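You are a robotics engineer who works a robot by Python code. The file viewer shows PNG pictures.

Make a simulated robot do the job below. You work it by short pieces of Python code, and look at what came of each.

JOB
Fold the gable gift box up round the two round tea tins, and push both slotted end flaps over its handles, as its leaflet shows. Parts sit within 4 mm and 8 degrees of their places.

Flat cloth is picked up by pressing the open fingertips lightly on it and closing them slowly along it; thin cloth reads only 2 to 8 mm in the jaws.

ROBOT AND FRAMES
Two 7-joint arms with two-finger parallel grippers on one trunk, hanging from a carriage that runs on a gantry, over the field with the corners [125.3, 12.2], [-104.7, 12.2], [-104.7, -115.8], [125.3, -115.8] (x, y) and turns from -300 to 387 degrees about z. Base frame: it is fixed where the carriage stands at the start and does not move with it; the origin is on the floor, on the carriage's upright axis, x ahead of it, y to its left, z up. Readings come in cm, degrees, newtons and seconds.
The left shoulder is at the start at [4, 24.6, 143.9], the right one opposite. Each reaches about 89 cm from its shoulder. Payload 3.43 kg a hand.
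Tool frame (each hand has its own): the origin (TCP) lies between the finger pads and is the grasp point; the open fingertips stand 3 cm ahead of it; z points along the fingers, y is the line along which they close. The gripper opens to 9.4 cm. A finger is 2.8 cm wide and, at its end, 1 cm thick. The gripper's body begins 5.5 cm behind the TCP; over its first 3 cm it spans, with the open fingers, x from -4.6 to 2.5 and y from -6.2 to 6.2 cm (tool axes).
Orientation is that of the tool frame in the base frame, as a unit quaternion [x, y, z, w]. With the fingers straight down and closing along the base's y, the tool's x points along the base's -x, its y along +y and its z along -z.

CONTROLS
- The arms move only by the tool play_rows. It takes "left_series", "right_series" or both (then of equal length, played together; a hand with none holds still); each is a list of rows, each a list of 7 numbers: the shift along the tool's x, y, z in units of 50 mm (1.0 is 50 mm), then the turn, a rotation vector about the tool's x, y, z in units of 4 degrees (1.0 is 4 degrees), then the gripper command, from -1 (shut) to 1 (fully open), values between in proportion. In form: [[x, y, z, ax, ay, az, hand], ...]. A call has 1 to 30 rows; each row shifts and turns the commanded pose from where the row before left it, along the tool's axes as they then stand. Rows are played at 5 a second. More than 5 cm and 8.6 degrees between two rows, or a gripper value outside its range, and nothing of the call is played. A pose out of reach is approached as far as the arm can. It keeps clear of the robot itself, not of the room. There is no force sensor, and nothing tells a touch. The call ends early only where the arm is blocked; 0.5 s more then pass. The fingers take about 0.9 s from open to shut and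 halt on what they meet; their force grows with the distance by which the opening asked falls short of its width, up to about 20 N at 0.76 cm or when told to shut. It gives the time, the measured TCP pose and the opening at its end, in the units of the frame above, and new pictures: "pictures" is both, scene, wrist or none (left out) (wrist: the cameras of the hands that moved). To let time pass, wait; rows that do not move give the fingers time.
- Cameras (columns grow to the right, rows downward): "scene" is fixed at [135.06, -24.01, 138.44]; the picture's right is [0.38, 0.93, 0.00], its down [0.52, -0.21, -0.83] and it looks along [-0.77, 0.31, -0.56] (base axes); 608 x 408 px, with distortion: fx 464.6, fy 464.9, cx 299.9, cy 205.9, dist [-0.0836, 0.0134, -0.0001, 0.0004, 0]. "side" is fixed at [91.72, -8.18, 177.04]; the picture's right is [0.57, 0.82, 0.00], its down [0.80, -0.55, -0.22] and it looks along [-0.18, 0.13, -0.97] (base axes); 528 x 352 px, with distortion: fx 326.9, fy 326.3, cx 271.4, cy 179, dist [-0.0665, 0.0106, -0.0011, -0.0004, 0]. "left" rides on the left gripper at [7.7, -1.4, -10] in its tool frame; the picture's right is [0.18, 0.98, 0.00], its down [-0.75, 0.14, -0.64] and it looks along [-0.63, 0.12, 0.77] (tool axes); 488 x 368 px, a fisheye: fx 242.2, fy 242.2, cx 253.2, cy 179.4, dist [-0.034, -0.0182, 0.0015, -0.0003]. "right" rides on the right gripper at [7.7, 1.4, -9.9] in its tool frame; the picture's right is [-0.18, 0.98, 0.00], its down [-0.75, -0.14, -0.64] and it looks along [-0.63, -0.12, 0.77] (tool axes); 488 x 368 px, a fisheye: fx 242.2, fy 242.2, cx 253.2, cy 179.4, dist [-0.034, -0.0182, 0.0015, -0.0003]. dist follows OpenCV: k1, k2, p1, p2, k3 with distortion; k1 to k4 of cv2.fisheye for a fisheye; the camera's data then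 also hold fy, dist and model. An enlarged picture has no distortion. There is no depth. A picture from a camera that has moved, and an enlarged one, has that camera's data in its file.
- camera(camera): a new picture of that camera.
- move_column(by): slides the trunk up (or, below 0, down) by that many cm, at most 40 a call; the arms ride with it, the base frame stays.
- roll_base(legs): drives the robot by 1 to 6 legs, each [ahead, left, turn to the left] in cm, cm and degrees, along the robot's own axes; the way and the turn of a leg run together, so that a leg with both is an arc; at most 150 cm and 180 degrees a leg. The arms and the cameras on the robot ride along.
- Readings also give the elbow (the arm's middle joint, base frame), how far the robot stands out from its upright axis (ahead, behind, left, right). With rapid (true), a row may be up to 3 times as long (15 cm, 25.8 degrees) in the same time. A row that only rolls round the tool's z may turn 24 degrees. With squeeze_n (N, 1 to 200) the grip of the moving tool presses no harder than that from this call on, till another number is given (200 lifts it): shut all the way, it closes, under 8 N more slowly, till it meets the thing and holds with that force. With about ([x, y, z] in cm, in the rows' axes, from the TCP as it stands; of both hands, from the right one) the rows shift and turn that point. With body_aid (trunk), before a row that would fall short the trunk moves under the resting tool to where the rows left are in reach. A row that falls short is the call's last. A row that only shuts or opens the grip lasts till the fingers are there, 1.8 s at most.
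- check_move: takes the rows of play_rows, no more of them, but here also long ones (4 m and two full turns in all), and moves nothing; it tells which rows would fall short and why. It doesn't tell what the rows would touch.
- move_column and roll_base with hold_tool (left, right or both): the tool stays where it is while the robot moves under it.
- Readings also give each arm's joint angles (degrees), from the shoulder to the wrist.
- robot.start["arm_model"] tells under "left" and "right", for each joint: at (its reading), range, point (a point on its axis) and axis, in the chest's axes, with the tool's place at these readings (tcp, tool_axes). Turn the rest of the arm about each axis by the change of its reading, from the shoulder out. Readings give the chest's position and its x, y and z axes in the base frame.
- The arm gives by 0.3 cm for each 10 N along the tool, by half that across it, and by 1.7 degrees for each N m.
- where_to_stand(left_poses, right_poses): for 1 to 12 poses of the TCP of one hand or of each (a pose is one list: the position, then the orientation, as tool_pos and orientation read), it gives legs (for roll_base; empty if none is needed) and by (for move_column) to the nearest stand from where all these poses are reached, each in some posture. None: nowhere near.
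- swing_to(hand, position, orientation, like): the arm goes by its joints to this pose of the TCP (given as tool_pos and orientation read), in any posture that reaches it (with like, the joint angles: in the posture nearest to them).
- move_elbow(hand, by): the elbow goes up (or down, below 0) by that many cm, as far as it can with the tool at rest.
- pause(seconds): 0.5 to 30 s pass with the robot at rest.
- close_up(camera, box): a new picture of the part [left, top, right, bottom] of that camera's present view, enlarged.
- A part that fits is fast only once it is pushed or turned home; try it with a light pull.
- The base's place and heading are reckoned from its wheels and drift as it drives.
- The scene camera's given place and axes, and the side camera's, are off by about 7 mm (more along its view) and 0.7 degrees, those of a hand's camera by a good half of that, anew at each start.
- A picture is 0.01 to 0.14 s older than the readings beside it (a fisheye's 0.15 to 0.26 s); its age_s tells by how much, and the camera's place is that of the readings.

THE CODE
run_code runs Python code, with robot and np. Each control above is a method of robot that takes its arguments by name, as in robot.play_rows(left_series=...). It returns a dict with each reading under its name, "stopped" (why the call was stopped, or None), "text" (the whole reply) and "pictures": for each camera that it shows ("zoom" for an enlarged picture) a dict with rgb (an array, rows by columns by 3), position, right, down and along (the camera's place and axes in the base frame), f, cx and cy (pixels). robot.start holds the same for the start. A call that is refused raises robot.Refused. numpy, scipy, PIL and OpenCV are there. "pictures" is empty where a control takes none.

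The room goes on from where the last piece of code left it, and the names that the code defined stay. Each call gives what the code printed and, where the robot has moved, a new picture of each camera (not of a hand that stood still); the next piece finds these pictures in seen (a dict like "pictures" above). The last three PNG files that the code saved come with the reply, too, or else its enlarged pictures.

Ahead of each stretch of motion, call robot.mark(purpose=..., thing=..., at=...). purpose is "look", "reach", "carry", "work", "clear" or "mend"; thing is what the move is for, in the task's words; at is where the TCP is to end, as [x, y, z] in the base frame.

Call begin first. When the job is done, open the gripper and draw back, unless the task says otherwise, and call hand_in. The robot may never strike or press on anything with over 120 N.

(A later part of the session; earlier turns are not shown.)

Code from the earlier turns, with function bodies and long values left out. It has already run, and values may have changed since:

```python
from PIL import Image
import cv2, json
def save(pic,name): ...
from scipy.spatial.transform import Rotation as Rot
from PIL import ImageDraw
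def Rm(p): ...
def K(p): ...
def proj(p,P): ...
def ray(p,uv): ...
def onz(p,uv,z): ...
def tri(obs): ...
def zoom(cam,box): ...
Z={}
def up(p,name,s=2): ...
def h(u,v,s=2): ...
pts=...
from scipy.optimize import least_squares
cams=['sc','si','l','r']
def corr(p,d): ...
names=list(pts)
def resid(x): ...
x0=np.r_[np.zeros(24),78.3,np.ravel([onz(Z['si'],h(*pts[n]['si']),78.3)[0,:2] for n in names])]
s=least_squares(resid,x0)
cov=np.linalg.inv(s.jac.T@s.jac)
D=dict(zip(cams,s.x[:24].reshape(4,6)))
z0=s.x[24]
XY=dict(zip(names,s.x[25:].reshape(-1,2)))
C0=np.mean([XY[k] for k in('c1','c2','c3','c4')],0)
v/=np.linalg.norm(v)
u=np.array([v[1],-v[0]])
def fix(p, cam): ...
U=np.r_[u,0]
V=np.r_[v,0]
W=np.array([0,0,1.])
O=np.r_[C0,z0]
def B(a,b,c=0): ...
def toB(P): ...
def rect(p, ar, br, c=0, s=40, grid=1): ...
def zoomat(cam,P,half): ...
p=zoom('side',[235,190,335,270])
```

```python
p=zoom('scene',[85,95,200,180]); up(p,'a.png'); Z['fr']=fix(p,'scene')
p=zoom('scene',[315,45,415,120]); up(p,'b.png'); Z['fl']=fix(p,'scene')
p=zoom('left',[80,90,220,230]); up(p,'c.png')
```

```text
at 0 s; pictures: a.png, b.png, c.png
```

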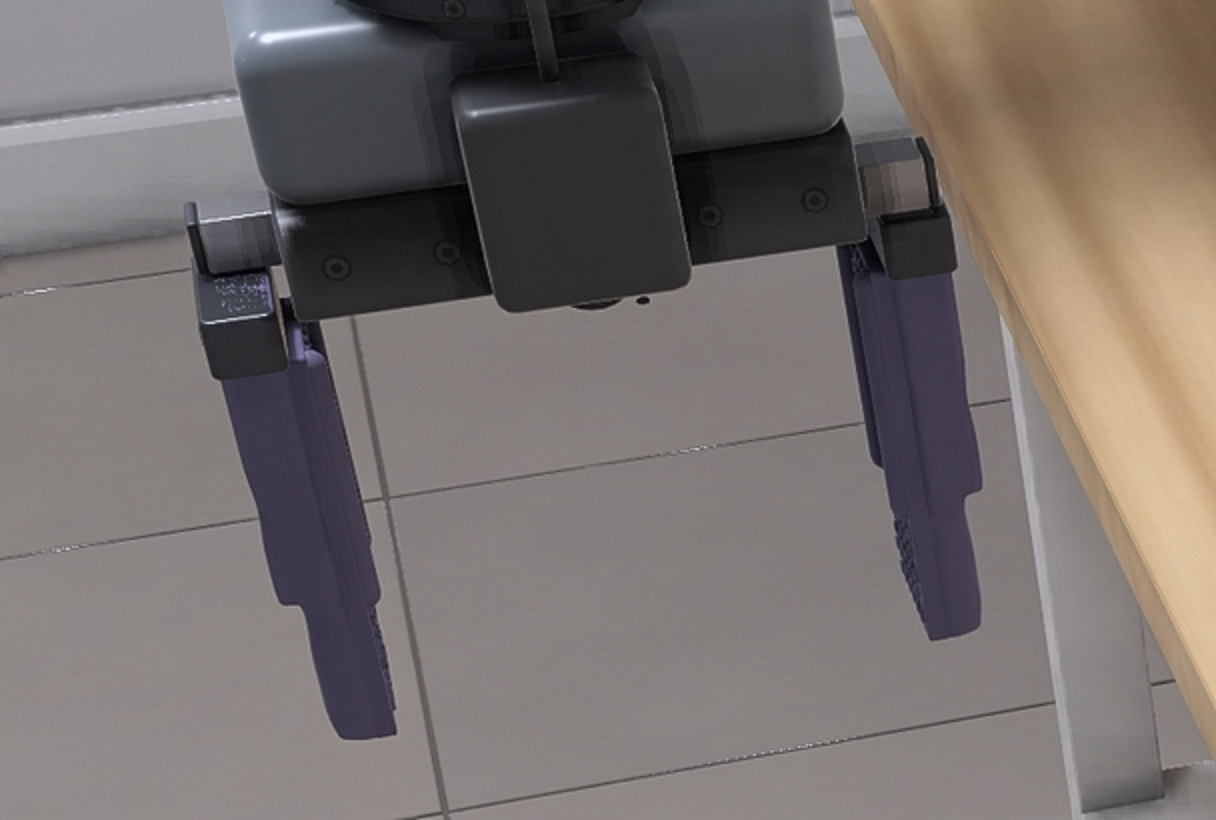

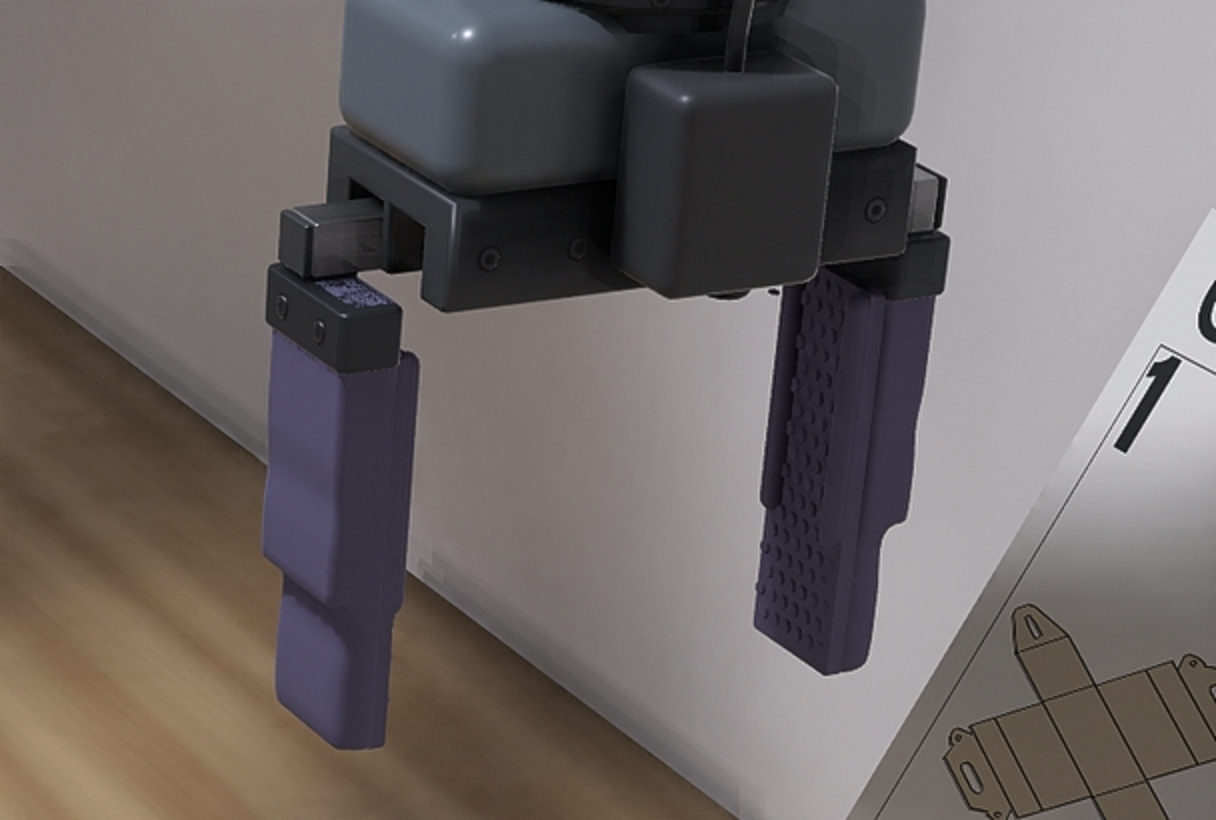

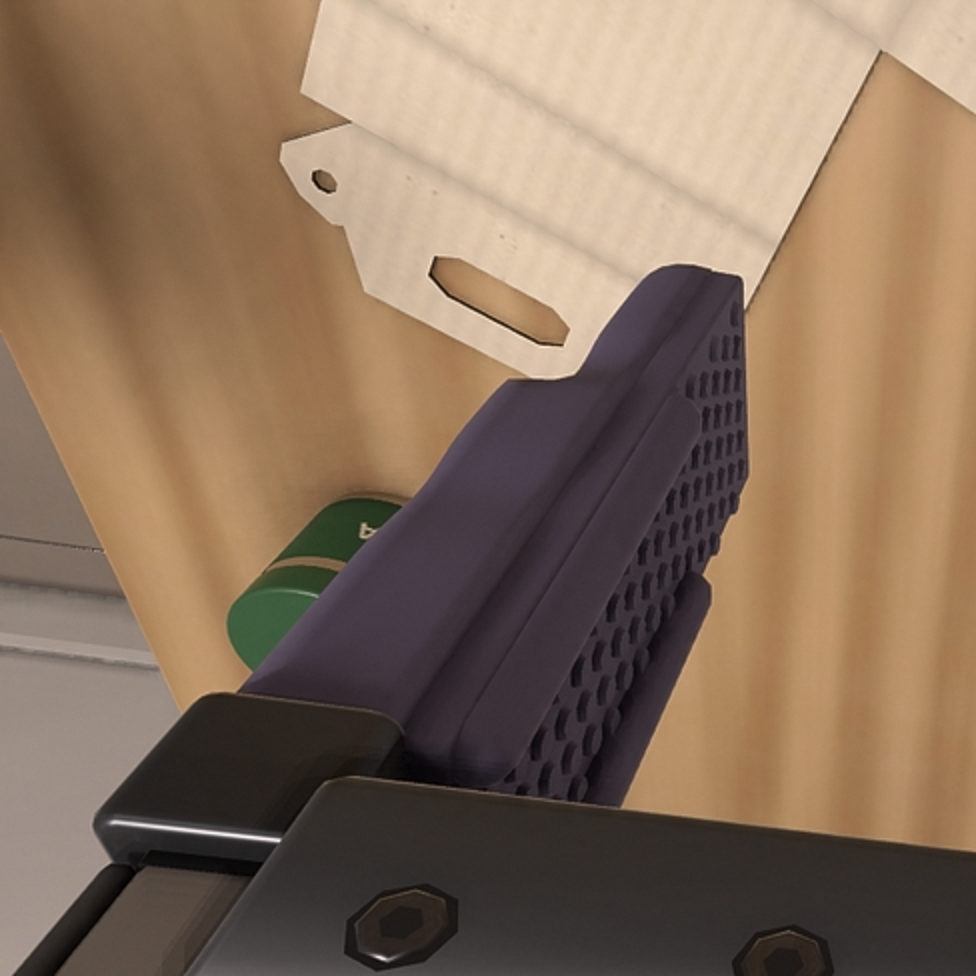

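```python
st=robot.start
def pose(r,hand): return np.array(r[hand+'_tool_pos'],float), Rot.from_quat(r[hand+'_orientation']).as_matrix()
def overlay(p,lines,name,s=2,col=(255,0,0)):
    im=Image.fromarray(p['rgb']).resize((p['rgb'].shape[1]*s,p['rgb'].shape[0]*s),Image.BICUBIC); d=ImageDraw.Draw(im)
    for L in lines:
        uv=(proj(p,L)+0.5)*s-0.5
        d.line([tuple(x) for x in uv],fill=col,width=1)
    im.save(name)
def fingerlines(P,R,w):
    out=[]
    for sg in(-1,1):
        for zz in (3,0):
            q=np.array([[1.4,w/2,zz],[-1.4,w/2,zz],[-1.4,w/2+1,zz],[1.4,w/2+1,zz],[1.4,w/2,zz]]); q[:,1]*=sg
            out.append(P+q@R.T)
    return out
overlay(Z['fr'],fingerlines(*pose(st,'right'),9.39),'a.png')
overlay(Z['fl'],fingerlines(*pose(st,'left'),9.39),'b.png')
t1=tri([(Z['tin_si'],h(398,189)),(Z['tin_sc'],h(487,152))]); t2=tri([(Z['tin_si'],h(598,513)),(Z['tin_sc'],h(653,485))])
print(t1,t2)
for t,(a,b) in ((t1,((310,189),(487,189))),(t2,((507,513),(690,513)))):
    e=onz(Z['tin_si'],[h(*a),h(*b)],t[0][2]); print(np.linalg.norm(e[0]-e[1]))
def circ(c,r): 
    a=np.linspace(0,2*np.pi,60); return np.array(c)+np.c_[r*np.cos(a),r*np.sin(a),0*a]
overlay(Z['tin_sc'],[circ(t[0],2.9) for t in(t1,t2)]+[circ([*t[0][:2],z0-0.16],2.9) for t in(t1,t2)],'c.png')
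```

```text
(array([81.17, -1.44, 83.98]), array([0.03, 0.03])) (array([93.38, -2.11, 84.03]), array([0.05, 0.05]))
5.820571593408722
5.859750023564406
at 0 s; pictures: a.png, b.png, c.png
```

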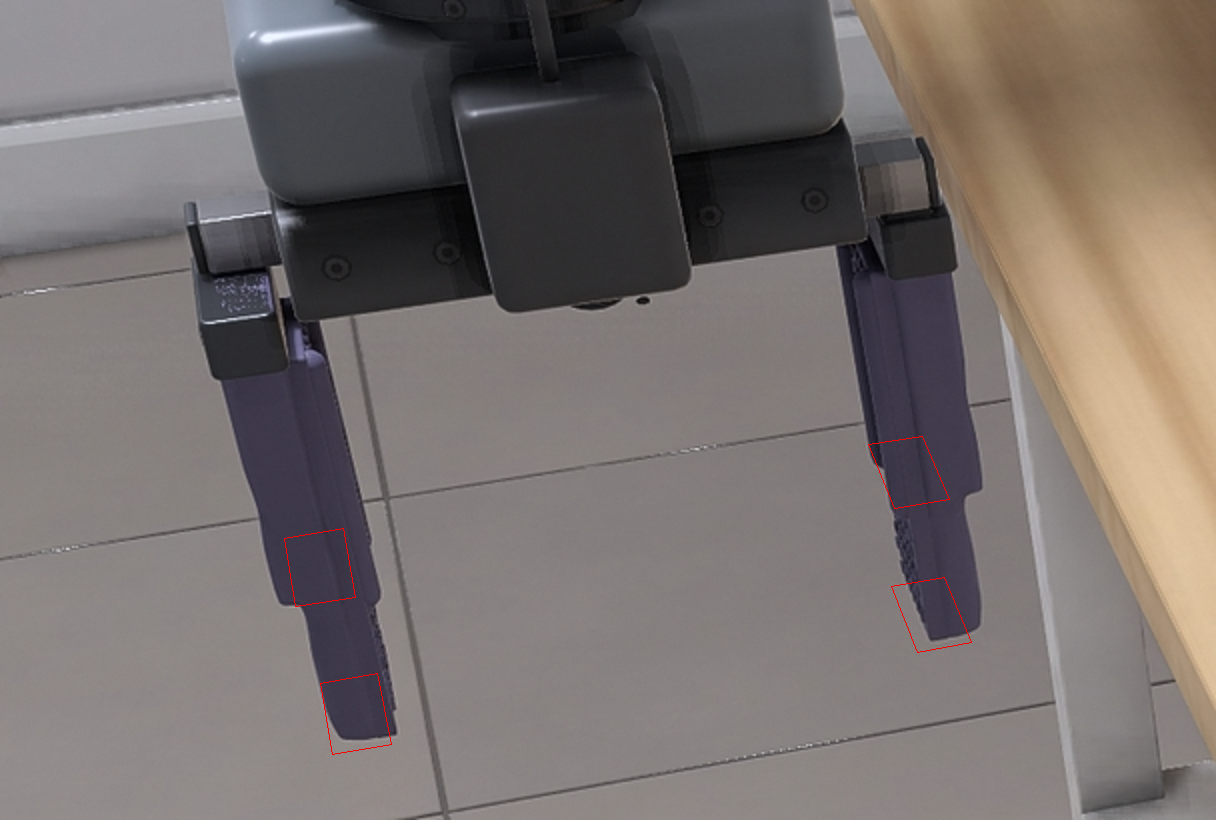

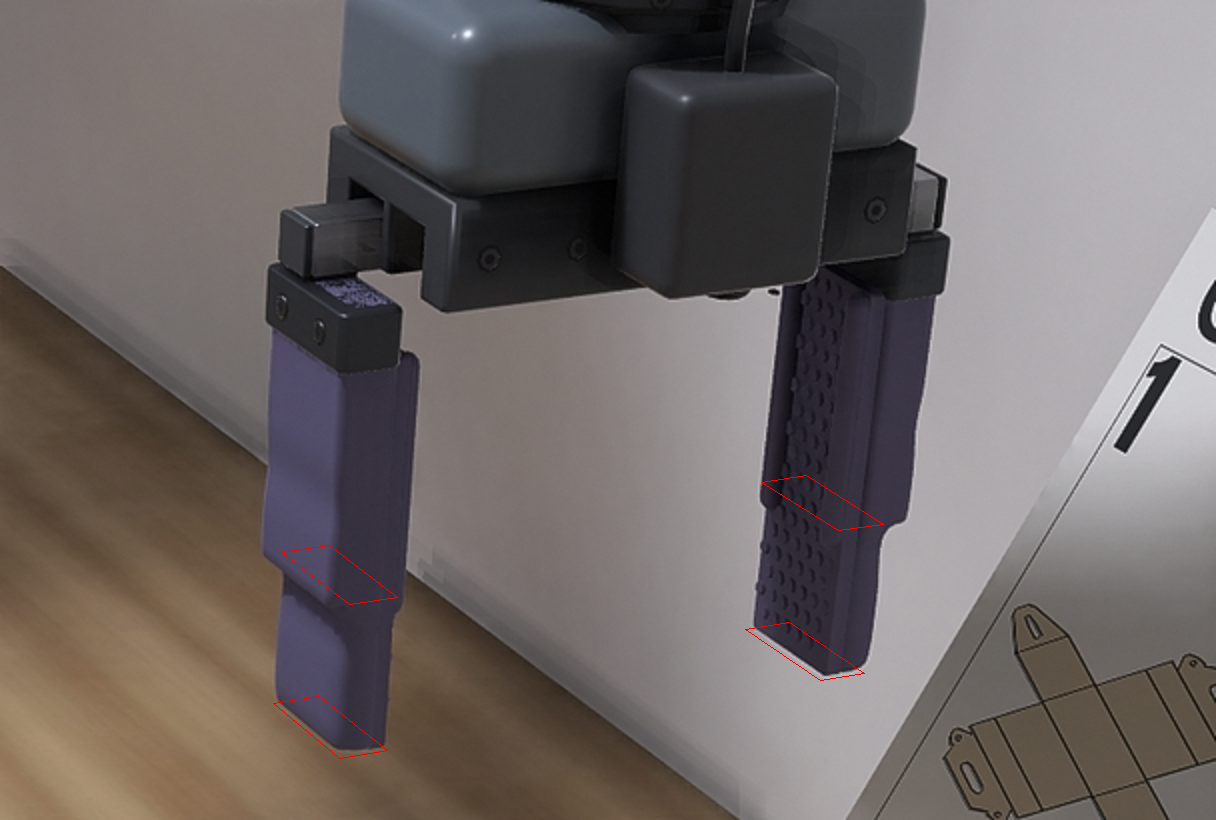

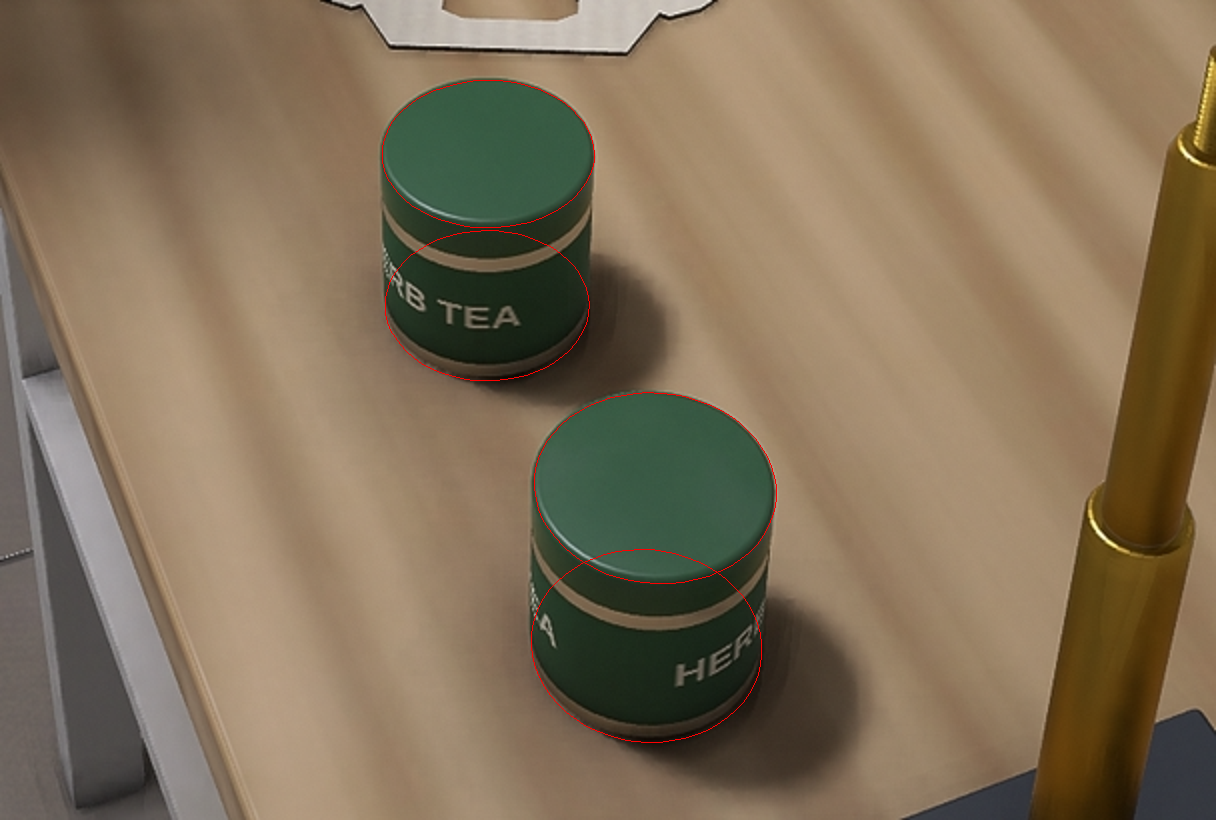

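```python
sc=fix(st['pictures']['scene'],'scene'); si=fix(st['pictures']['side'],'side')
zt=z0-0.16
print('leaf bl',onz(Z['sc'],h(981,130),zt))
print('leaf br',tri([(sc,(466,268)),(si,(365,165))]))
print('leaf tr',tri([(sc,(561,134)),(si,(440,104))]))
print('table corner',onz(si,(163,117),zt),onz(si,(318,351),zt))
print('back edge',onz(sc,(607,305),zt),onz(sc,(530,243),zt))
print('post top',tri([(sc,(415,262)),(si,(349,276))]))
for P in (onz(Z['sc'],h(981,130),zt)[0],tri([(sc,(466,268)),(si,(365,165))])[0],tri([(sc,(561,134)),(si,(440,104))])[0]): print(toB(P))
up(sc,'a.png'); up(si,'b.png')
```

```text
leaf bl [[41.73 30.97 78.12]]
leaf br (array([85.59, 32.08, 78.81]), array([0.21, 0.21]))
leaf tr (array([ 85.53,  46.71, 104.8 ]), array([0.01, 0.01]))
table corner [[ 34.51 -12.43  78.12]] [[121.14 -12.56  78.12]]
back edge [[103.62  50.78  78.12]] [[84.1  50.97 78.12]]
post top (array([104.62,   2.89, 105.44]), array([0.12, 0.12]))
[-18.38  12.83  -0.16]
[21.04 32.12  0.53]
[14.88 45.39 26.52]
at 0 s; pictures: a.png, b.png
```

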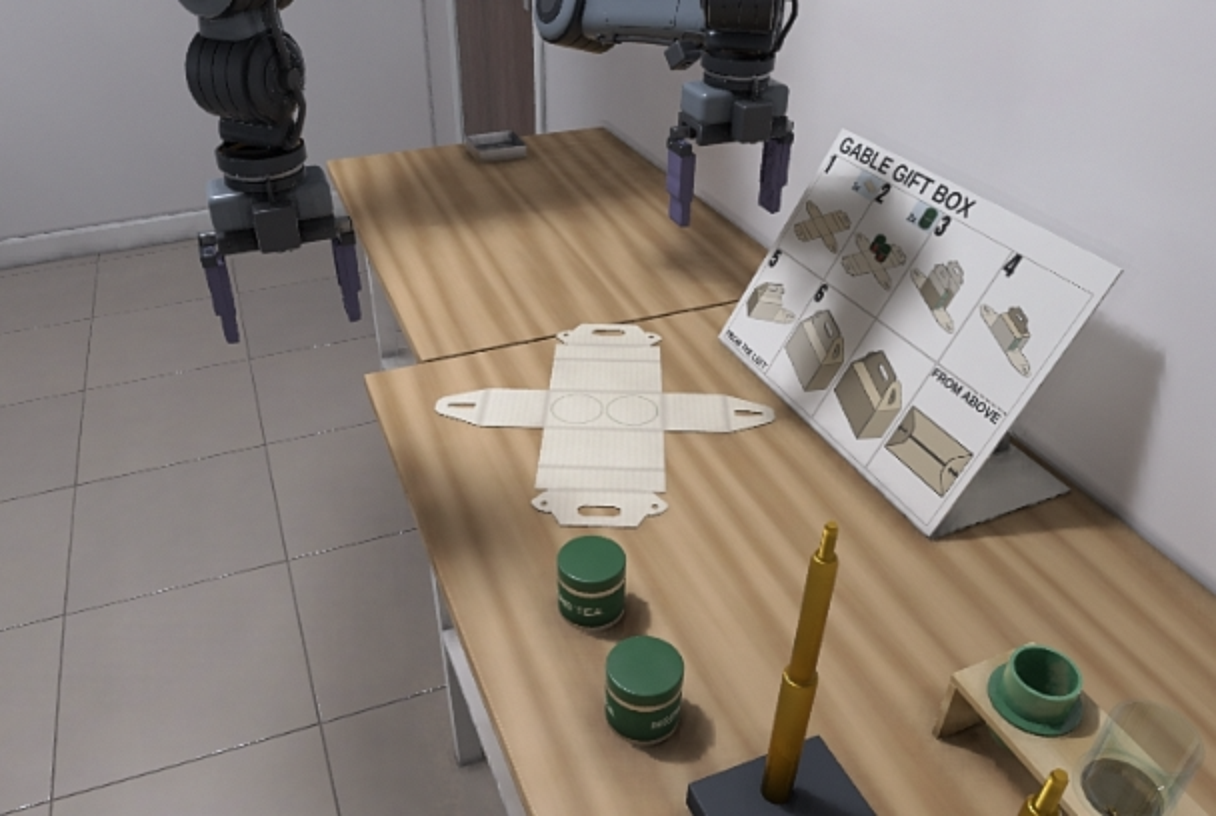

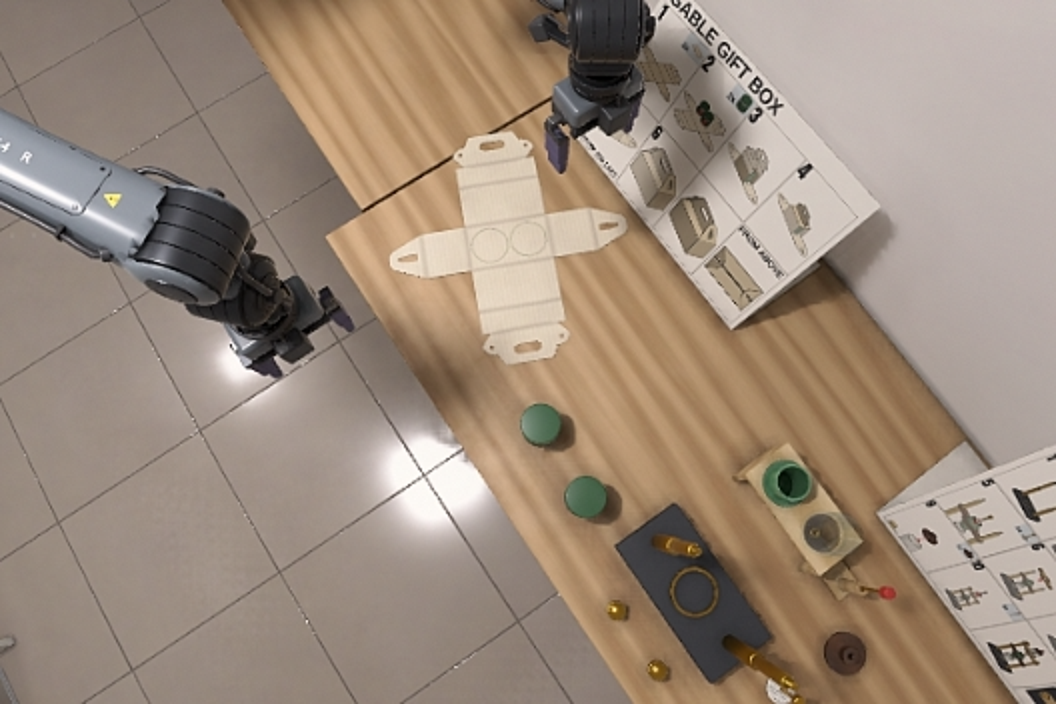

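```python
AM=st['arm_model']
def fk(hand,q):
    m=AM[hand]; R=np.eye(3); t=np.zeros(3); Ps=[]; As=[]
    for i in range(7):
        p=np.array(m['point'][i]); a=np.array(m['axis'][i]); a=a/np.linalg.norm(a)
        Ps.append(R@p+t); As.append(R@a)
        Ri=Rot.from_rotvec(a*np.radians(q[i]-m['at'][i])).as_matrix()
        t=R@(p-Ri@p)+t; R=R@Ri
    return R@np.array(m['tcp'])+t, R@np.array(m['tool_axes']).T, np.array(Ps), np.array(As)
def ik(hand,P,Rt,q0,iters=80,cent=0.15):
    rg=np.array(AM[hand]['range']); q=np.array(q0,float); mid=rg.mean(1); hr=(rg[:,1]-rg[:,0])/2
    for it in range(iters):
        p,R,Ps,As=fk(hand,q)
        e=np.r_[(P-p)/20,Rot.from_matrix(Rt@R.T).as_rotvec()]
        J=np.r_[np.cross(As,p-Ps).T/20,As.T]
        Ji=J.T@np.linalg.inv(J@J.T+1e-3*np.eye(6))
        n=np.linalg.norm(e); 
        g=-((q-mid)/hr)**5*cent*(it<iters-10)
        dq=Ji@(e*min(1,0.4/max(n,1e-9)))+(np.eye(7)-Ji@J)@g
        q=np.clip(q+np.degrees(dq),rg[:,0],rg[:,1])
    p,R,Ps,As=fk(hand,q)
    err=np.linalg.norm(P-p)+np.degrees(Rot.from_matrix(Rt@R.T).magnitude())/5
    return q,err,np.min(np.minimum(q-rg[:,0],rg[:,1]-q))
def Rz(d): return Rot.from_euler('z',d,degrees=True).as_matrix()
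def ori(lu=0,lv=0,yaw=0):
    # vertical hand, tool x=-v, y=-u; lean of the wrist toward +u (lu) and +v (lv), yaw about vertical first
    R0=Rz(yaw)@np.c_[-V,-U,-W]
    return Rot.from_rotvec(V*np.radians(lu)).as_matrix()@Rot.from_rotvec(-U*np.radians(lv)).as_matrix()@R0
print(ori(30,0)[:,2]@U, ori(0,30)[:,2]@V, np.linalg.det(ori()))
tests={'right':[('tin2',np.array([93.4,-2.1,83.5]),ori()),('place',B(0,3.2,5.5),ori()),('pinch',B(19.6,0,3),ori()),('lift',B(8,0,14),ori()),
  ('push',B(6,0,11),ori(45)),('near pinch',B(0,-13,3),ori()),('near push',B(0,-9,10),ori(0,-50)),('near push2',B(0,-15,4),ori(0,-35))],
 'left':[('pinch',B(-19.6,0,3),ori()),('lift',B(-8,0,14),ori()),('push',B(-6,0,11),ori(-45)),('hold',B(0,0,11),ori()),('hold2',B(0,0,11),ori(0,30)),('far pinch',B(0,13,3),ori()),('far push',B(0,9,12),ori(0,25))]}
for dist,side,cz in [(45,0,143.8),(45,0,130),(38,0,143.8),(38,0,132),(50,0,125),(30,0,140)]:
    S=B(side,-dist); S[2]=cz; Rc=Rz(65.4)
    print(dist,side,cz,S)
    for hand in tests:
        for n,P,R in tests[hand]:
            q,e,m=ik(hand,Rc.T@(P-S),Rc.T@R,AM[hand]['at'])
            print('  ',hand,n,np.round(q),round(e,1),round(m))
```

```text
-0.5 -0.5 1.0
45 0 143.8 [ 34.34 -29.26 143.8 ]
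   right tin2 [ 50.  40. -81.  47. -56. -10.  92.] 0.0 28
   right place [ 44.  -3. -62.  37. -59. -47. 104.] 0.0 20
   right pinch [ 41.  26. -72.  63. -60. -33. 110.] 0.0 24
   right lift [ 59.  19. -89.  77. -74. -26. 144.] 0.0 10
   right push [ 38.  31. -69.  73. -47.   5. 109.] 0.0 37
   right near pinch [ 17.   8. -55.  74. -57. -68. 109.] 0.0 27
   right near push [  54.    8. -134.   92.   24.  -83.  109.] 0.0 13
   right near push2 [  33.   16. -114.   88.   28.  -72.   87.] 0.0 33
   left pinch [ 13.  10. -15.  67. -46. -72.  57.] 0.0 33
   left lift [  8.  -5. -15.  86. -27. -96.  42.] 0.0 18
   left push [ 20. -23.  49.  62. -79. -86.  41.] 0.3 0
   left hold [ 17.  -7. -25.  70. -40. -88.  66.] 0.0 16
   left hold2 [ 43. -16.  -2.  19. -47. -94.  63.] 0.0 7
   left far pinch [  65.  -16. -147.   21.   -6.   49. -164.] 22.6 0
   left far push [ 170.  147.   88.    2.  -84.   -1. -172.] 132.1 0
45 0 130 [ 34.34 -29.26 130.  ]
   right tin2 [ 68.  55. -93.  76. -67.  -7. 110.] 0.0 17
   right place [ 69.   5. -93.  67. -77. -17. 150.] 0.0 7
   right pinch [ 65.  36. -94.  90. -71. -20. 141.] 0.0 13
   right lift [  86.   21. -104.   97.  -75.   -6.  165.] 0.0 7
   right push [ 46.  41. -67.  97. -54.   2. 129.] 0.0 30
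   right near pinch [ 58.  11. -95.  96. -82. -32. 172.] 0.4 0
   right near push [  55.   20. -108.  116.  -19.  -96.  126.] 0.0 19
   right near push2 [ 38.  23. -99. 114. -17. -91. 116.] 0.0 24
   left pinch [   4.   -3.   -2.   97.  -14. -101.   16.] 0.0 14
   left lift [  14.   -2.  -26.  104.   10. -115.   17.] 1.1 0
   left push [  10.  -23.    4.   96.   55. -115.  -52.] 1.1 0
   left hold [  16.   -7.  -33.   93.    8. -111.   26.] 0.0 4
   left hold2 [  27.  -18.  -18.   69.    9. -115.   17.] 7.0 0
   left far pinch [ 45. -11. -22.  37. -46. -79.  69.] 0.0 12
   left far push [  44.  -21.   -4.   45.   -8. -115.   29.] 0.4 0
38 0 143.8 [ 37.25 -22.9  143.8 ]
   right tin2 [ 43.  52. -79.  69. -54. -15.  99.] 0.0 30
   right place [ 34.   4. -60.  59. -65. -56. 115.] 0.0 19
   right pinch [ 33.  33. -71.  79. -60. -40. 116.] 0.0 24
   right lift [ 57.  23. -92.  92. -75. -31. 155.] 0.0 9
   right push [ 30.  38. -68.  88. -43.  -1. 112.] 0.0 41
   right near pinch [  7.  11. -56.  85. -50. -74. 104.] 0.0 34
   right near push [  54.    3. -138.   97.    5.  -92.  133.] 0.0 9
   right near push2 [  39.   10. -130.   92.   25.  -81.  105.] 0.0 17
   left pinch [  0.  11. -13.  82. -46. -75.  58.] 0.0 34
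   left lift [ -3.  -2. -20.  99. -19. -98.  39.] 0.0 17
   left push [   4.  -23.   25.   90.   47. -100.  -69.] 15.6 0
   left hold [  5.  -4. -29.  85. -31. -92.  61.] 0.0 19
   left hold2 [  14.  -17.  -17.   63.    0. -110.   23.] 0.0 5
   left far pinch [ 36. -11. -34.  30. -25. -62.  56.] 0.0 12
   left far push [ 43. -16.  -4.  22. -51. -92.  67.] 0.0 7
38 0 132 [ 37.25 -22.9  132.  ]
   right tin2 [ 59.  64. -87.  90. -64. -13. 113.] 0.0 20
   right place [ 64.   9. -94.  81. -77. -24. 160.] 0.0 7
   right pinch [ 57.  41. -91. 101. -71. -28. 145.] 0.0 13
   right lift [  79.   24. -102.  109.  -78.  -14.  172.] 0.4 0
   right push [ 38.  46. -67. 108. -49.  -5. 129.] 0.0 35
   right near pinch [ 48.  11. -93. 101. -84. -43. 172.] 2.5 0
   right near push [  52.   16. -116.  118.  -22. -104.  136.] 0.0 11
   right near push2 [  41.   19. -112.  115.  -17.  -96.  128.] 0.0 19
   left pinch [ -8.  -2.  -4. 107. -14. -99.  17.] 0.0 16
   left lift [   3.    3.  -30.  114.    8. -115.   22.] 0.6 0
   left push [  -2.  -23.   -1.  107.   58. -115.  -55.] 0.7 0
   left hold [   6.   -3.  -38.  104.    6. -110.   33.] 0.0 5
   left hold2 [  14.  -16.  -23.   84.    9. -115.   20.] 8.1 0
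   left far pinch [ 26. -10. -20.  62. -42. -90.  64.] 0.0 13
   left far push [  28.  -17.  -19.   67.   10. -115.   16.] 3.9 0
50 0 125 [ 32.25 -33.81 125.  ]
   right tin2 [  79.   49. -100.   67.  -70.    0.  109.] 0.0 14
   right place [ 77.   2. -97.  59. -77.  -7. 147.] 0.0 7
   right pinch [ 76.  33. -99.  85. -72. -10. 141.] 0.0 12
   right lift [  94.   18. -106.   89.  -75.    4.  161.] 0.0 9
   right push [ 57.  39. -69.  91. -58.   7. 132.] 0.0 26
   right near pinch [ 69.  11. -97.  95. -81. -21. 172.] 0.4 0
   right near push [ 49.  24. -91. 118. -22. -94. 114.] 0.0 21
   right near push2 [ 29.  24. -77. 117. -27. -93. 105.] 0.0 22
   left pinch [  13.   -2.   -4.   94.   -4. -107.    9.] 0.0 8
   left lift [  24.   -5.  -23.   98.    9. -115.   15.] 3.5 0
   left push [  19.  -23.    7.   93.   46. -115.  -42.] 2.7 0
   left hold [  26.  -10.  -31.   88.   13. -115.   20.] 0.0 0
   left hold2 [  38.  -20.  -13.   60.    8. -115.   17.] 7.9 0
   left far pinch [ 55. -14. -16.  26. -33. -80.  53.] 0.0 9
   left far push [  67.  -20.    6.   14.  -18. -106.   37.] 0.0 3
30 0 140 [ 40.59 -15.63 140.  ]
   right tin2 [ 38.  66. -79.  92. -52. -20. 107.] 0.0 32
   right place [ 39.  11. -78.  81. -78. -49. 149.] 0.0 6
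   right pinch [ 29.  42. -73.  99. -64. -45. 129.] 0.0 20
   right lift [ 60.  25. -97. 111. -80. -33. 172.] 0.5 0
   right push [ 24.  47. -70. 107. -38.  -9. 117.] 0.0 37
   right near pinch [ -5.  15. -56. 101. -43. -84. 101.] 0.0 31
   right near push [  48.    4. -133.  107.  -15. -106.  148.] 0.0 9
   right near push2 [  41.    6. -134.  102.   -2.  -94.  136.] 0.0 13
   left pinch [-17.   7.  -5. 102. -45. -83.  51.] 0.0 30
   left lift [ -13.    5.  -29.  117.   -7. -103.   36.] 0.0 12
   left push [ -11.  -23.    1.  102.   80. -111.  -86.] 1.4 0
   left hold [ -6.   2. -38. 104. -16. -99.  54.] 0.0 16
   left hold2 [   1.  -11.  -29.   87.   12. -115.   20.] 2.5 0
   left far pinch [ 18.  -3. -33.  65. -42. -79.  73.] 0.0 20
   left far push [  13.  -14.  -25.   75.   12. -115.   17.] 0.3 0
at 0 s; pictures: none, as the robot has not moved
```

```python
S=B(0,-41); th=np.radians(65.4)
M=np.array([[np.sin(th),-(1-np.cos(th))],[1-np.cos(th),np.sin(th)]])/th
al=np.linalg.solve(M,S[:2]); print(S,al)
for t in np.linspace(0.001,1,9):
    a=th*t; Mt=np.array([[np.sin(a),-(1-np.cos(a))],[1-np.cos(a),np.sin(a)]])/th
    p=Mt@al; R=Rz(np.degrees(a))[:2,:2]
    print(round(t,2),p,p+R@[56.8,23.1],p+R@[58.5,-20.9])
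def q4(R): return [float(x) for x in Rot.from_matrix(R).as_quat()]
r=robot.where_to_stand(left_poses=[[*map(float,P),*q4(R)] for n,P,R in tests['left'][:4]],right_poses=[[*map(float,P),*q4(R)] for n,P,R in tests['right']])
print(r['text'])
```

```text
[ 36.   -25.63  78.28] [ 17.38 -43.33]
0.0 [ 0.02 -0.04] [56.79 23.12] [ 58.54 -20.88]
0.13 [ 2.57 -5.28] [55.48 25.72] [ 63.46 -17.59]
0.25 [  5.84 -10.1 ] [53.81 28.1 ] [ 67.86 -13.63]
0.38 [  9.77 -14.4 ] [51.82 30.22] [71.66 -9.09]
0.5 [ 14.26 -18.11] [49.55 32.04] [74.77 -4.06]
0.63 [ 19.24 -21.14] [47.05 33.51] [77.14  1.37]
0.75 [ 24.59 -23.43] [44.36 34.62] [78.71  7.08]
0.88 [ 30.22 -24.93] [41.54 35.33] [79.45 12.95]
1.0 [ 36.   -25.63] [38.64 35.64] [79.36 18.86]
legs: [[45.0, 7.5, 0.0]]
by: -10.0
at 0 s; pictures: scene, side
```

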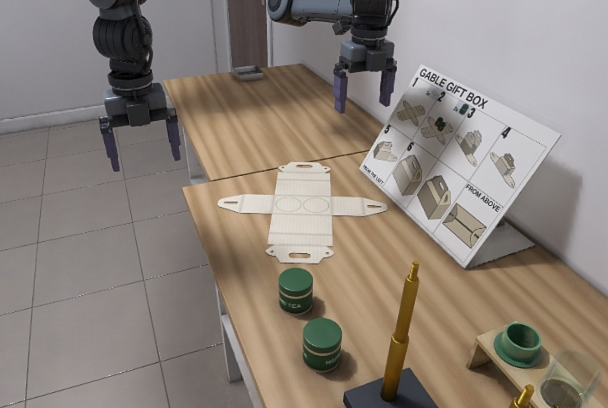

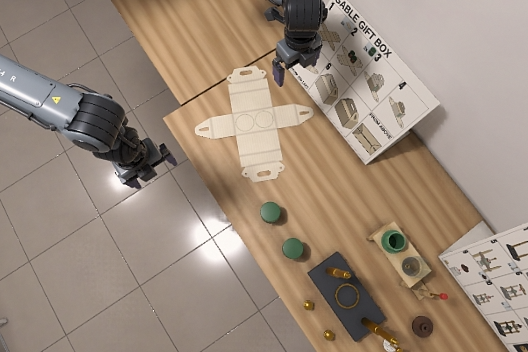

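```python
robot.mark(purpose='reach',thing='round tea tin',at=[81.2,-1.4,83.5])
r=robot.roll_base(legs=[[17.4,-43.3,65.4]]); print(r['text']); last=r
```

```text
time: 3.4
left_tool_pos: [39.38, 35.45, 104.68]
left_orientation: [-0.537, 0.844, 0.0, 0.0]
left_gripper_width: 9.39
left_joint angles: [30.5, -8.9, 18.0, 77.9, -48.2, -112.4, 34.5]
left_elbow: [27.46, 4.24, 116.17]
right_tool_pos: [79.79, 18.26, 101.65]
right_orientation: [-0.536, 0.844, -0.001, -0.001]
right_gripper_width: 9.39
right_joint angles: [83.7, 22.4, -110.8, 62.7, -66.7, 5.2, 132.5]
right_elbow: [82.69, -7.79, 139.44]
trunk travel left (down, up): [-67.2, 10.9]
robot x, y, heading: [36.39, -26.27, 64.9]
stands out: [64.0, 9.4, 33.1, 43.0]
chest position: [36.1, -25.93, 143.84]
chest axes: [[0.4255, 0.905, 0.0], [-0.905, 0.4255, -0.0001], [-0.0001, 0.0, 1.0]]
cut short: leg 1
at 3 s; pictures: scene, right, left, side
```

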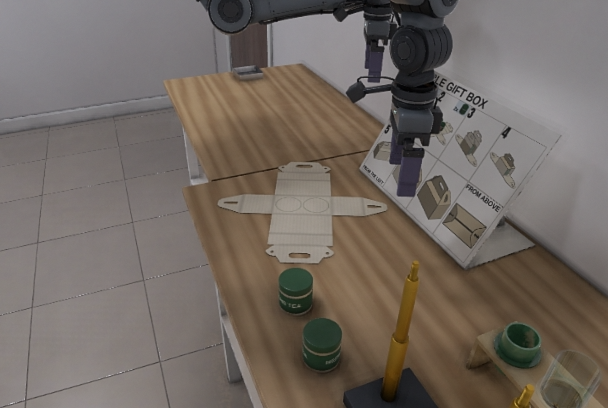

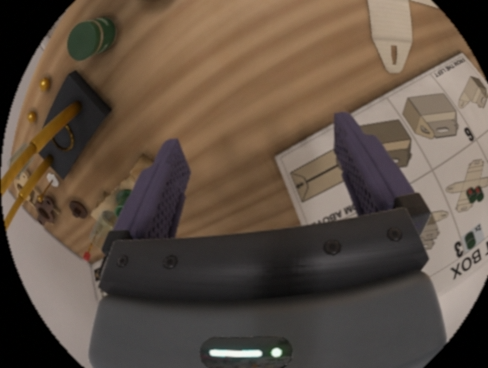

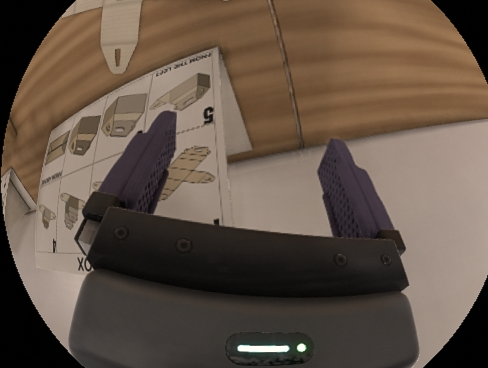

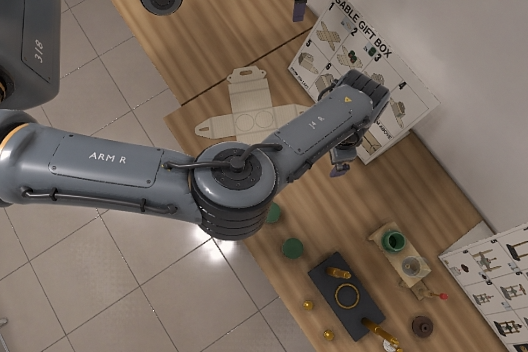

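```python
HC={}
for cam,k in(('left','l'),('right','r')):
    Rc=Rm(Z[k]); HC[cam]=np.r_[Rc@D[k][:3],Rc@D[k][3:]]
def fix(p,cam):
    if cam in('scene','side'): return corr(p,D[{'scene':'sc','side':'si'}[cam]])
    Rc=Rm(p); d=HC[cam]; return corr(p,np.r_[Rc.T@d[:3],Rc.T@d[3:]])
def mirror(L,su,sv): return [(su*a,sv*b) for a,b in L]
half=[(0,19.65),(0.9,19.65),(1.62,19.05),(3.83,14.1),(3.87,6.72),(14.73,6.68),(14.75,5.25),(16.65,6.88),(17.25,6.88),(18.05,6.15),(18.47,5.1),(18.32,4.8),(20.25,3.75),(20.25,0)]
hole=[(17.28,0),(17.28,1.5),(17.65,2.18),(18.5,2.18),(18.88,1.5),(18.88,0)]
slot=[(0,15.05),(0.55,15.05),(0.55,16.65),(0.29,18.25),(0,18.25)]
def blanklines():
    out=[]
    for su in(-1,1):
        for sv in(-1,1):
            for L in(half,hole,slot): out.append(np.array([B(a,b) for a,b in mirror(L,su,sv)]))
    out+=[circ(B(0,3.2),2.95),circ(B(0,-3.2),2.95)]
    return out
def dense(L,n=8): return np.concatenate([np.linspace(L[i],L[i+1],n) for i in range(len(L)-1)])
Z['r2']=fix(zoom('right',[340,0,450,90]),'right'); Z['l2']=fix(zoom('left',[70,0,170,90]),'left'); Z['r2t']=fix(zoom('right',[55,0,175,80]),'right')
overlay(Z['r2'],blanklines(),'a.png'); overlay(Z['l2'],blanklines(),'b.png')
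Z['f2']=fix(zoom('scene',[350,120,450,200]),'scene')
overlay(Z['f2'],fingerlines(*pose(last,'right'),9.39),'c.png')
```

```text
at 3 s; pictures: a.png, b.png, c.png
```

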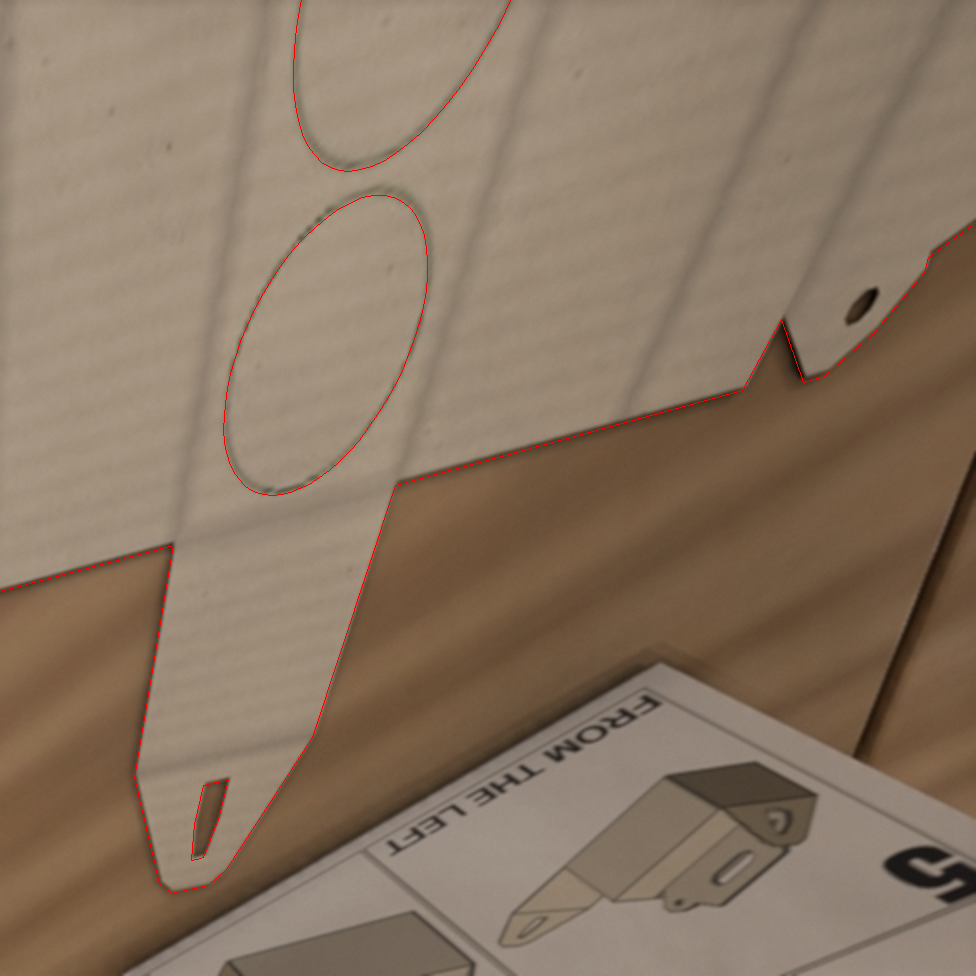

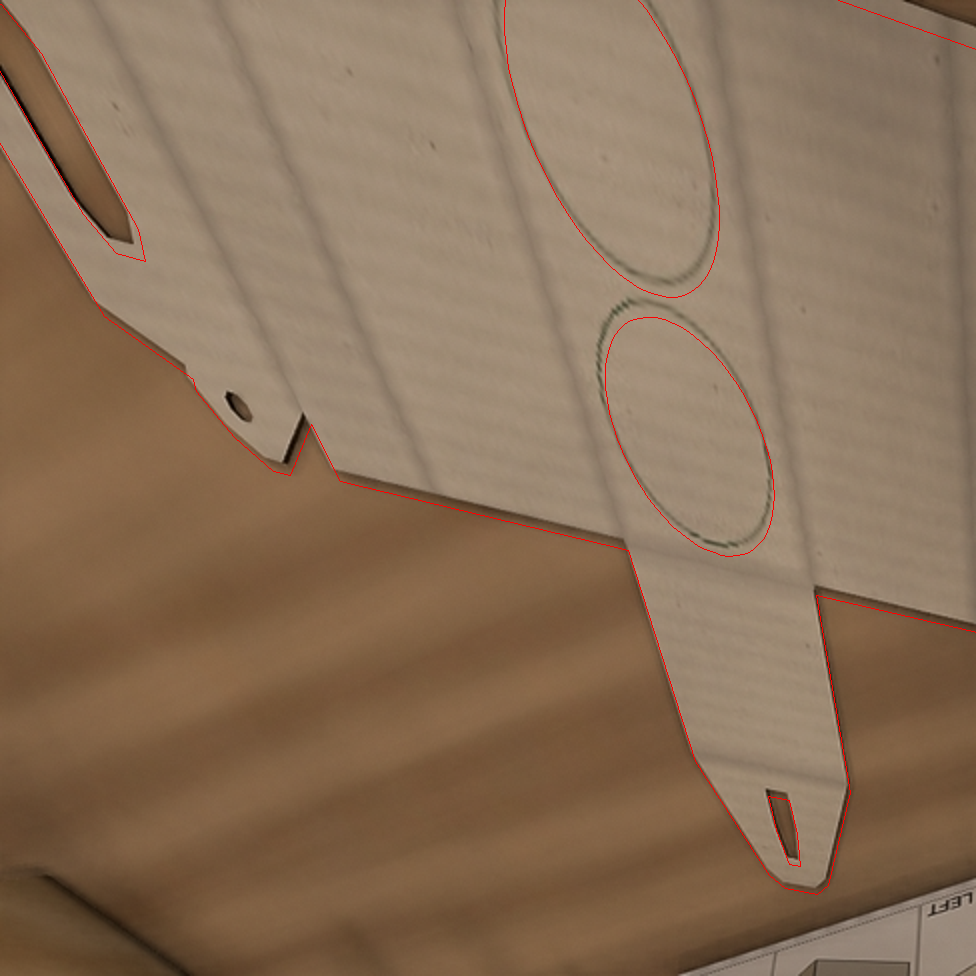

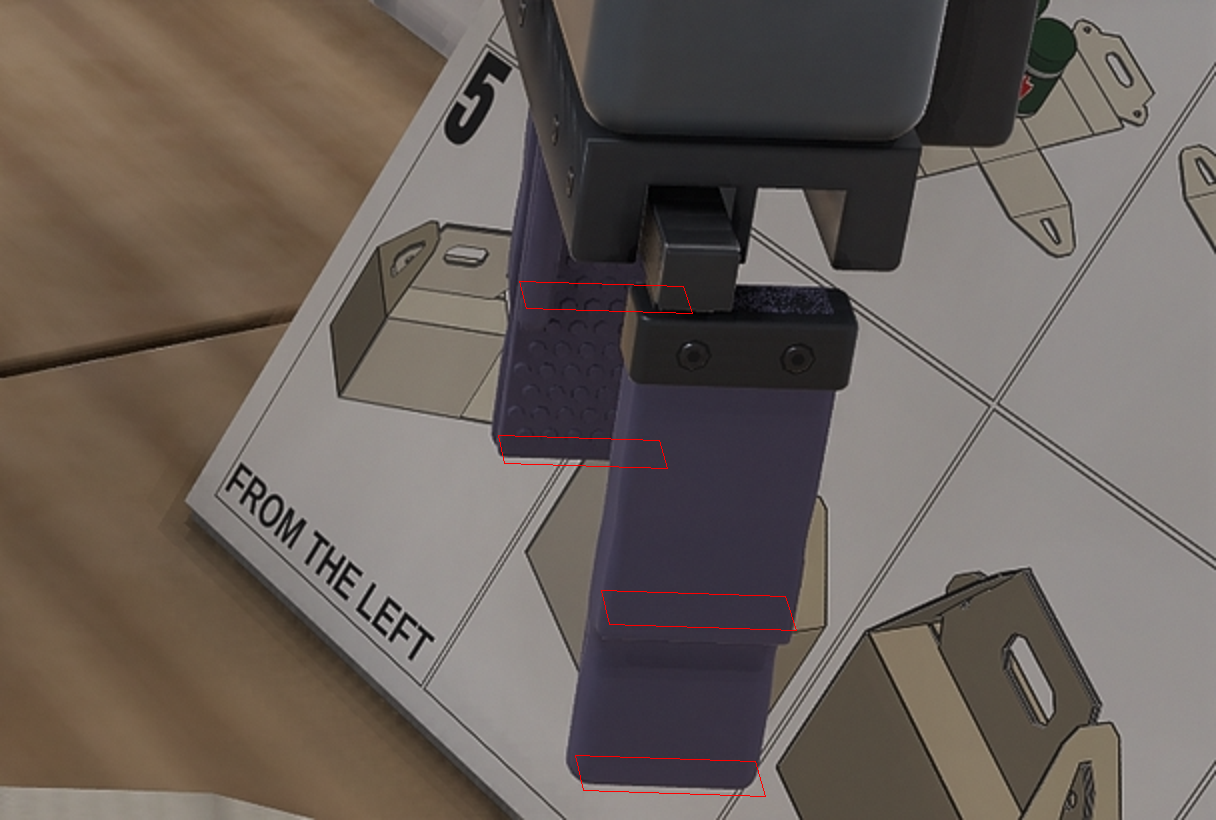

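```python
from scipy.interpolate import PchipInterpolator
from scipy.spatial.transform import Slerp
CMD={hd:[*pose(last,hd),1.0] for hd in('left','right')}
def gw(w): return float(np.clip(w/9.39*2-1,-1,1))
def path(hand,wps,v=3.0,w=6.0,n=None,ease=True):
    # wps: list of (P,R,grip); returns list of poses, one per row
    P0,R0,g0=CMD[hand]; Ps=[P0];Rs=[R0];Gs=[g0]
    for P,R,g in wps:
        Ps.append(Ps[-1] if P is None else np.array(P,float)); Rs.append(Rs[-1] if R is None else R); Gs.append(Gs[-1] if g is None else g)
    T=[0]
    for i in range(1,len(Ps)):
        T.append(T[-1]+max(np.linalg.norm(Ps[i]-Ps[i-1])/v,np.degrees(Rot.from_matrix(Rs[i]@Rs[i-1].T).magnitude())/w,0.05))
    T=np.array(T); N=n or int(np.ceil(T[-1]*(1.25 if ease else 1)))
    s=np.arange(1,N+1)/N
    if ease and N>2:
        a=0.2; vv=1/(1-a)
        s=np.where(s<a,vv*s*s/(2*a),np.where(s>1-a,1-vv*(1-s)**2/(2*a),vv*(s-a/2)))
    t=np.clip(s*T[-1],0,T[-1])
    Pi=PchipInterpolator(T,np.array(Ps))(t); Ri=Slerp(T,Rot.from_matrix(np.array(Rs)))(t).as_matrix(); Gi=np.interp(t,T,Gs)
    return [(Pi[i],Ri[i],float(Gi[i])) for i in range(N)]
def torows(hand,poses):
    P,R,g=CMD[hand]; rows=[]
    for P1,R1,g1 in poses:
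        rows.append([*map(float,R.T@(P1-P)/5),*map(float,np.degrees(Rot.from_matrix(R.T@R1).as_rotvec())/4),float(np.clip(g1,-1,1))]); P,R=P1,R1
    return rows
def report(r,hands=('left','right')):
    print('t',r['time'],'stopped',r['stopped'])
    for hd in hands:
        P,R=pose(r,hd); print(hd,'B',toB(P),'err',toB(P)-toB(CMD[hd][0]),'ang',round(np.degrees(Rot.from_matrix(R@CMD[hd][1].T).magnitude()),2),'w',r[hd+'_gripper_width'],'q',r[hd+'_joint angles'])
def prep(left,right):
    d={k:list(x) for k,x in(('left',left),('right',right)) if x}
    N=max(len(x) for x in d.values())
    for k in d: d[k]+=[d[k][-1]]*(N-len(d[k]))
    return d,N
def check(left=None,right=None):
    d,N=prep(left,right)
    r=robot.check_move(**{k+'_series':torows(k,d[k]) for k in d}); print(N,'rows:',r['text']); return r
def play(left=None,right=None,**kw):
    global last
    d,N=prep(left,right)
    for i in range(0,N,30):
        r=robot.play_rows(**{k+'_series':torows(k,d[k][i:i+30]) for k in d},**kw); last=r
        for k in d: CMD[k]=list(d[k][i:i+30][-1])
        if r['stopped']: print(r['text']); break
    report(r,list(d)); return r
def hold(hand,n,g=None,after=None):
    P,R,g0=after[-1] if after else CMD[hand]
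    return [(P,R,g0 if g is None else g)]*n
T1=np.array([81.17,-1.44,0]); T2=np.array([93.38,-2.11,0])
pr=path('right',[(T1+[0,0,91],ori(),1)])
pl=path('left',[(B(-19.6,0,13),ori(),gw(2.0))])
check(pl,pr)
robot.mark(purpose='reach',thing='round tea tin',at=[81.2,-1.4,83.3])
r=play(pl,pr); print(r['text'])
```

```text
10 rows: every row is in reach
t 5.8 stopped None
left B [-19.62  -0.08  12.91] err [-0.02 -0.08 -0.09] ang 0.21 w 2.02 q [0.3, -6.0, 8.3, 95.2, -52.1, -97.6, 43.9]
right B [31.09 -0.19 12.64] err [ 0.11  0.01 -0.08] ang 0.12 w 9.39 q [73.3, 48.0, -116.3, 94.0, -51.8, -13.6, 133.5]
time: 5.8
left_tool_pos: [35.22, 19.75, 91.19]
left_orientation: [-0.539, 0.842, -0.001, -0.001]
left_gripper_width: 2.02
left_joint angles: [0.3, -6.0, 8.3, 95.2, -52.1, -97.6, 43.9]
left_elbow: [19.66, -9.91, 109.99]
right_tool_pos: [81.27, -1.48, 90.92]
right_orientation: [-0.54, 0.842, 0.001, 0.0]
right_gripper_width: 9.39
right_joint angles: [73.3, 48.0, -116.3, 94.0, -51.8, -13.6, 133.5]
right_elbow: [90.8, -21.72, 135.47]
left joints allow a turn about the tool's z of: [240.0, -220.0]
right joints allow a turn about the tool's z of: [40.0, -310.0]
trunk travel left (down, up): [-67.2, 10.9]
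robot x, y, heading: [36.42, -26.27, 64.9]
stands out: [48.7, 9.4, 31.2, 56.1]
chest position: [36.03, -26.01, 143.78]
chest axes: [[0.4251, 0.9051, 0.0], [-0.9051, 0.4251, 0.0], [0.0001, 0.0, 1.0]]
at 6 s; pictures: scene, right, left, side
```

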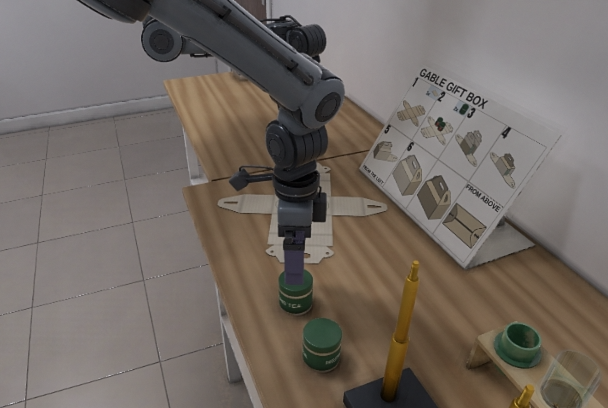

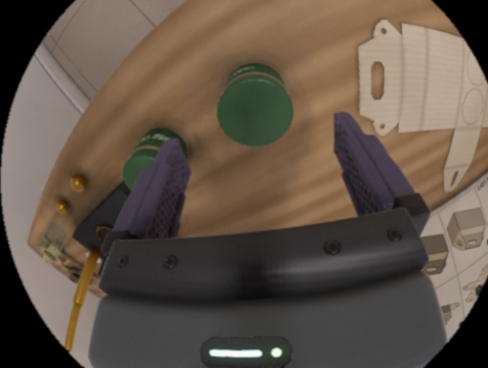

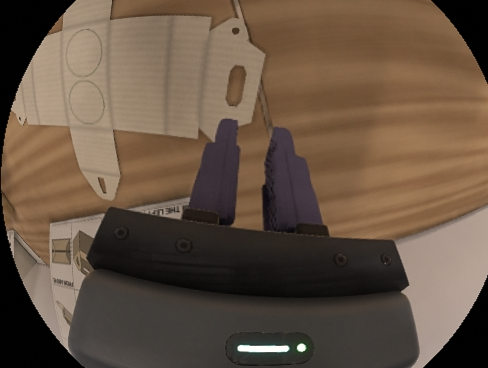

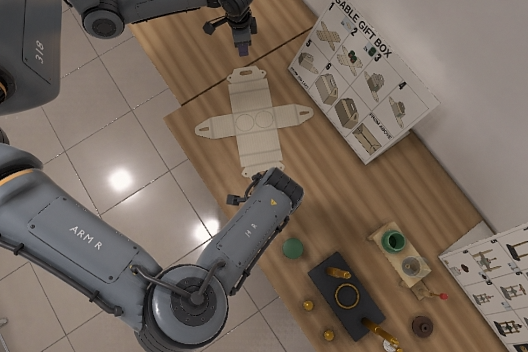

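```python
Z['r3t']=fix(zoom('right',[195,45,315,165]),'right'); Z['r3']=fix(zoom('right',[345,20,470,150]),'right'); Z['l3']=fix(zoom('left',[60,10,280,160]),'left')
overlay(Z['r3t'],[circ([81.17,-1.44,84.0],2.92),circ([81.17,-1.44,78.12],2.92)],'a.png'); overlay(Z['r3'],blanklines(),'b.png'); overlay(Z['l3'],blanklines(),'c.png')
```

```text
at 6 s; pictures: a.png, b.png, c.png
```

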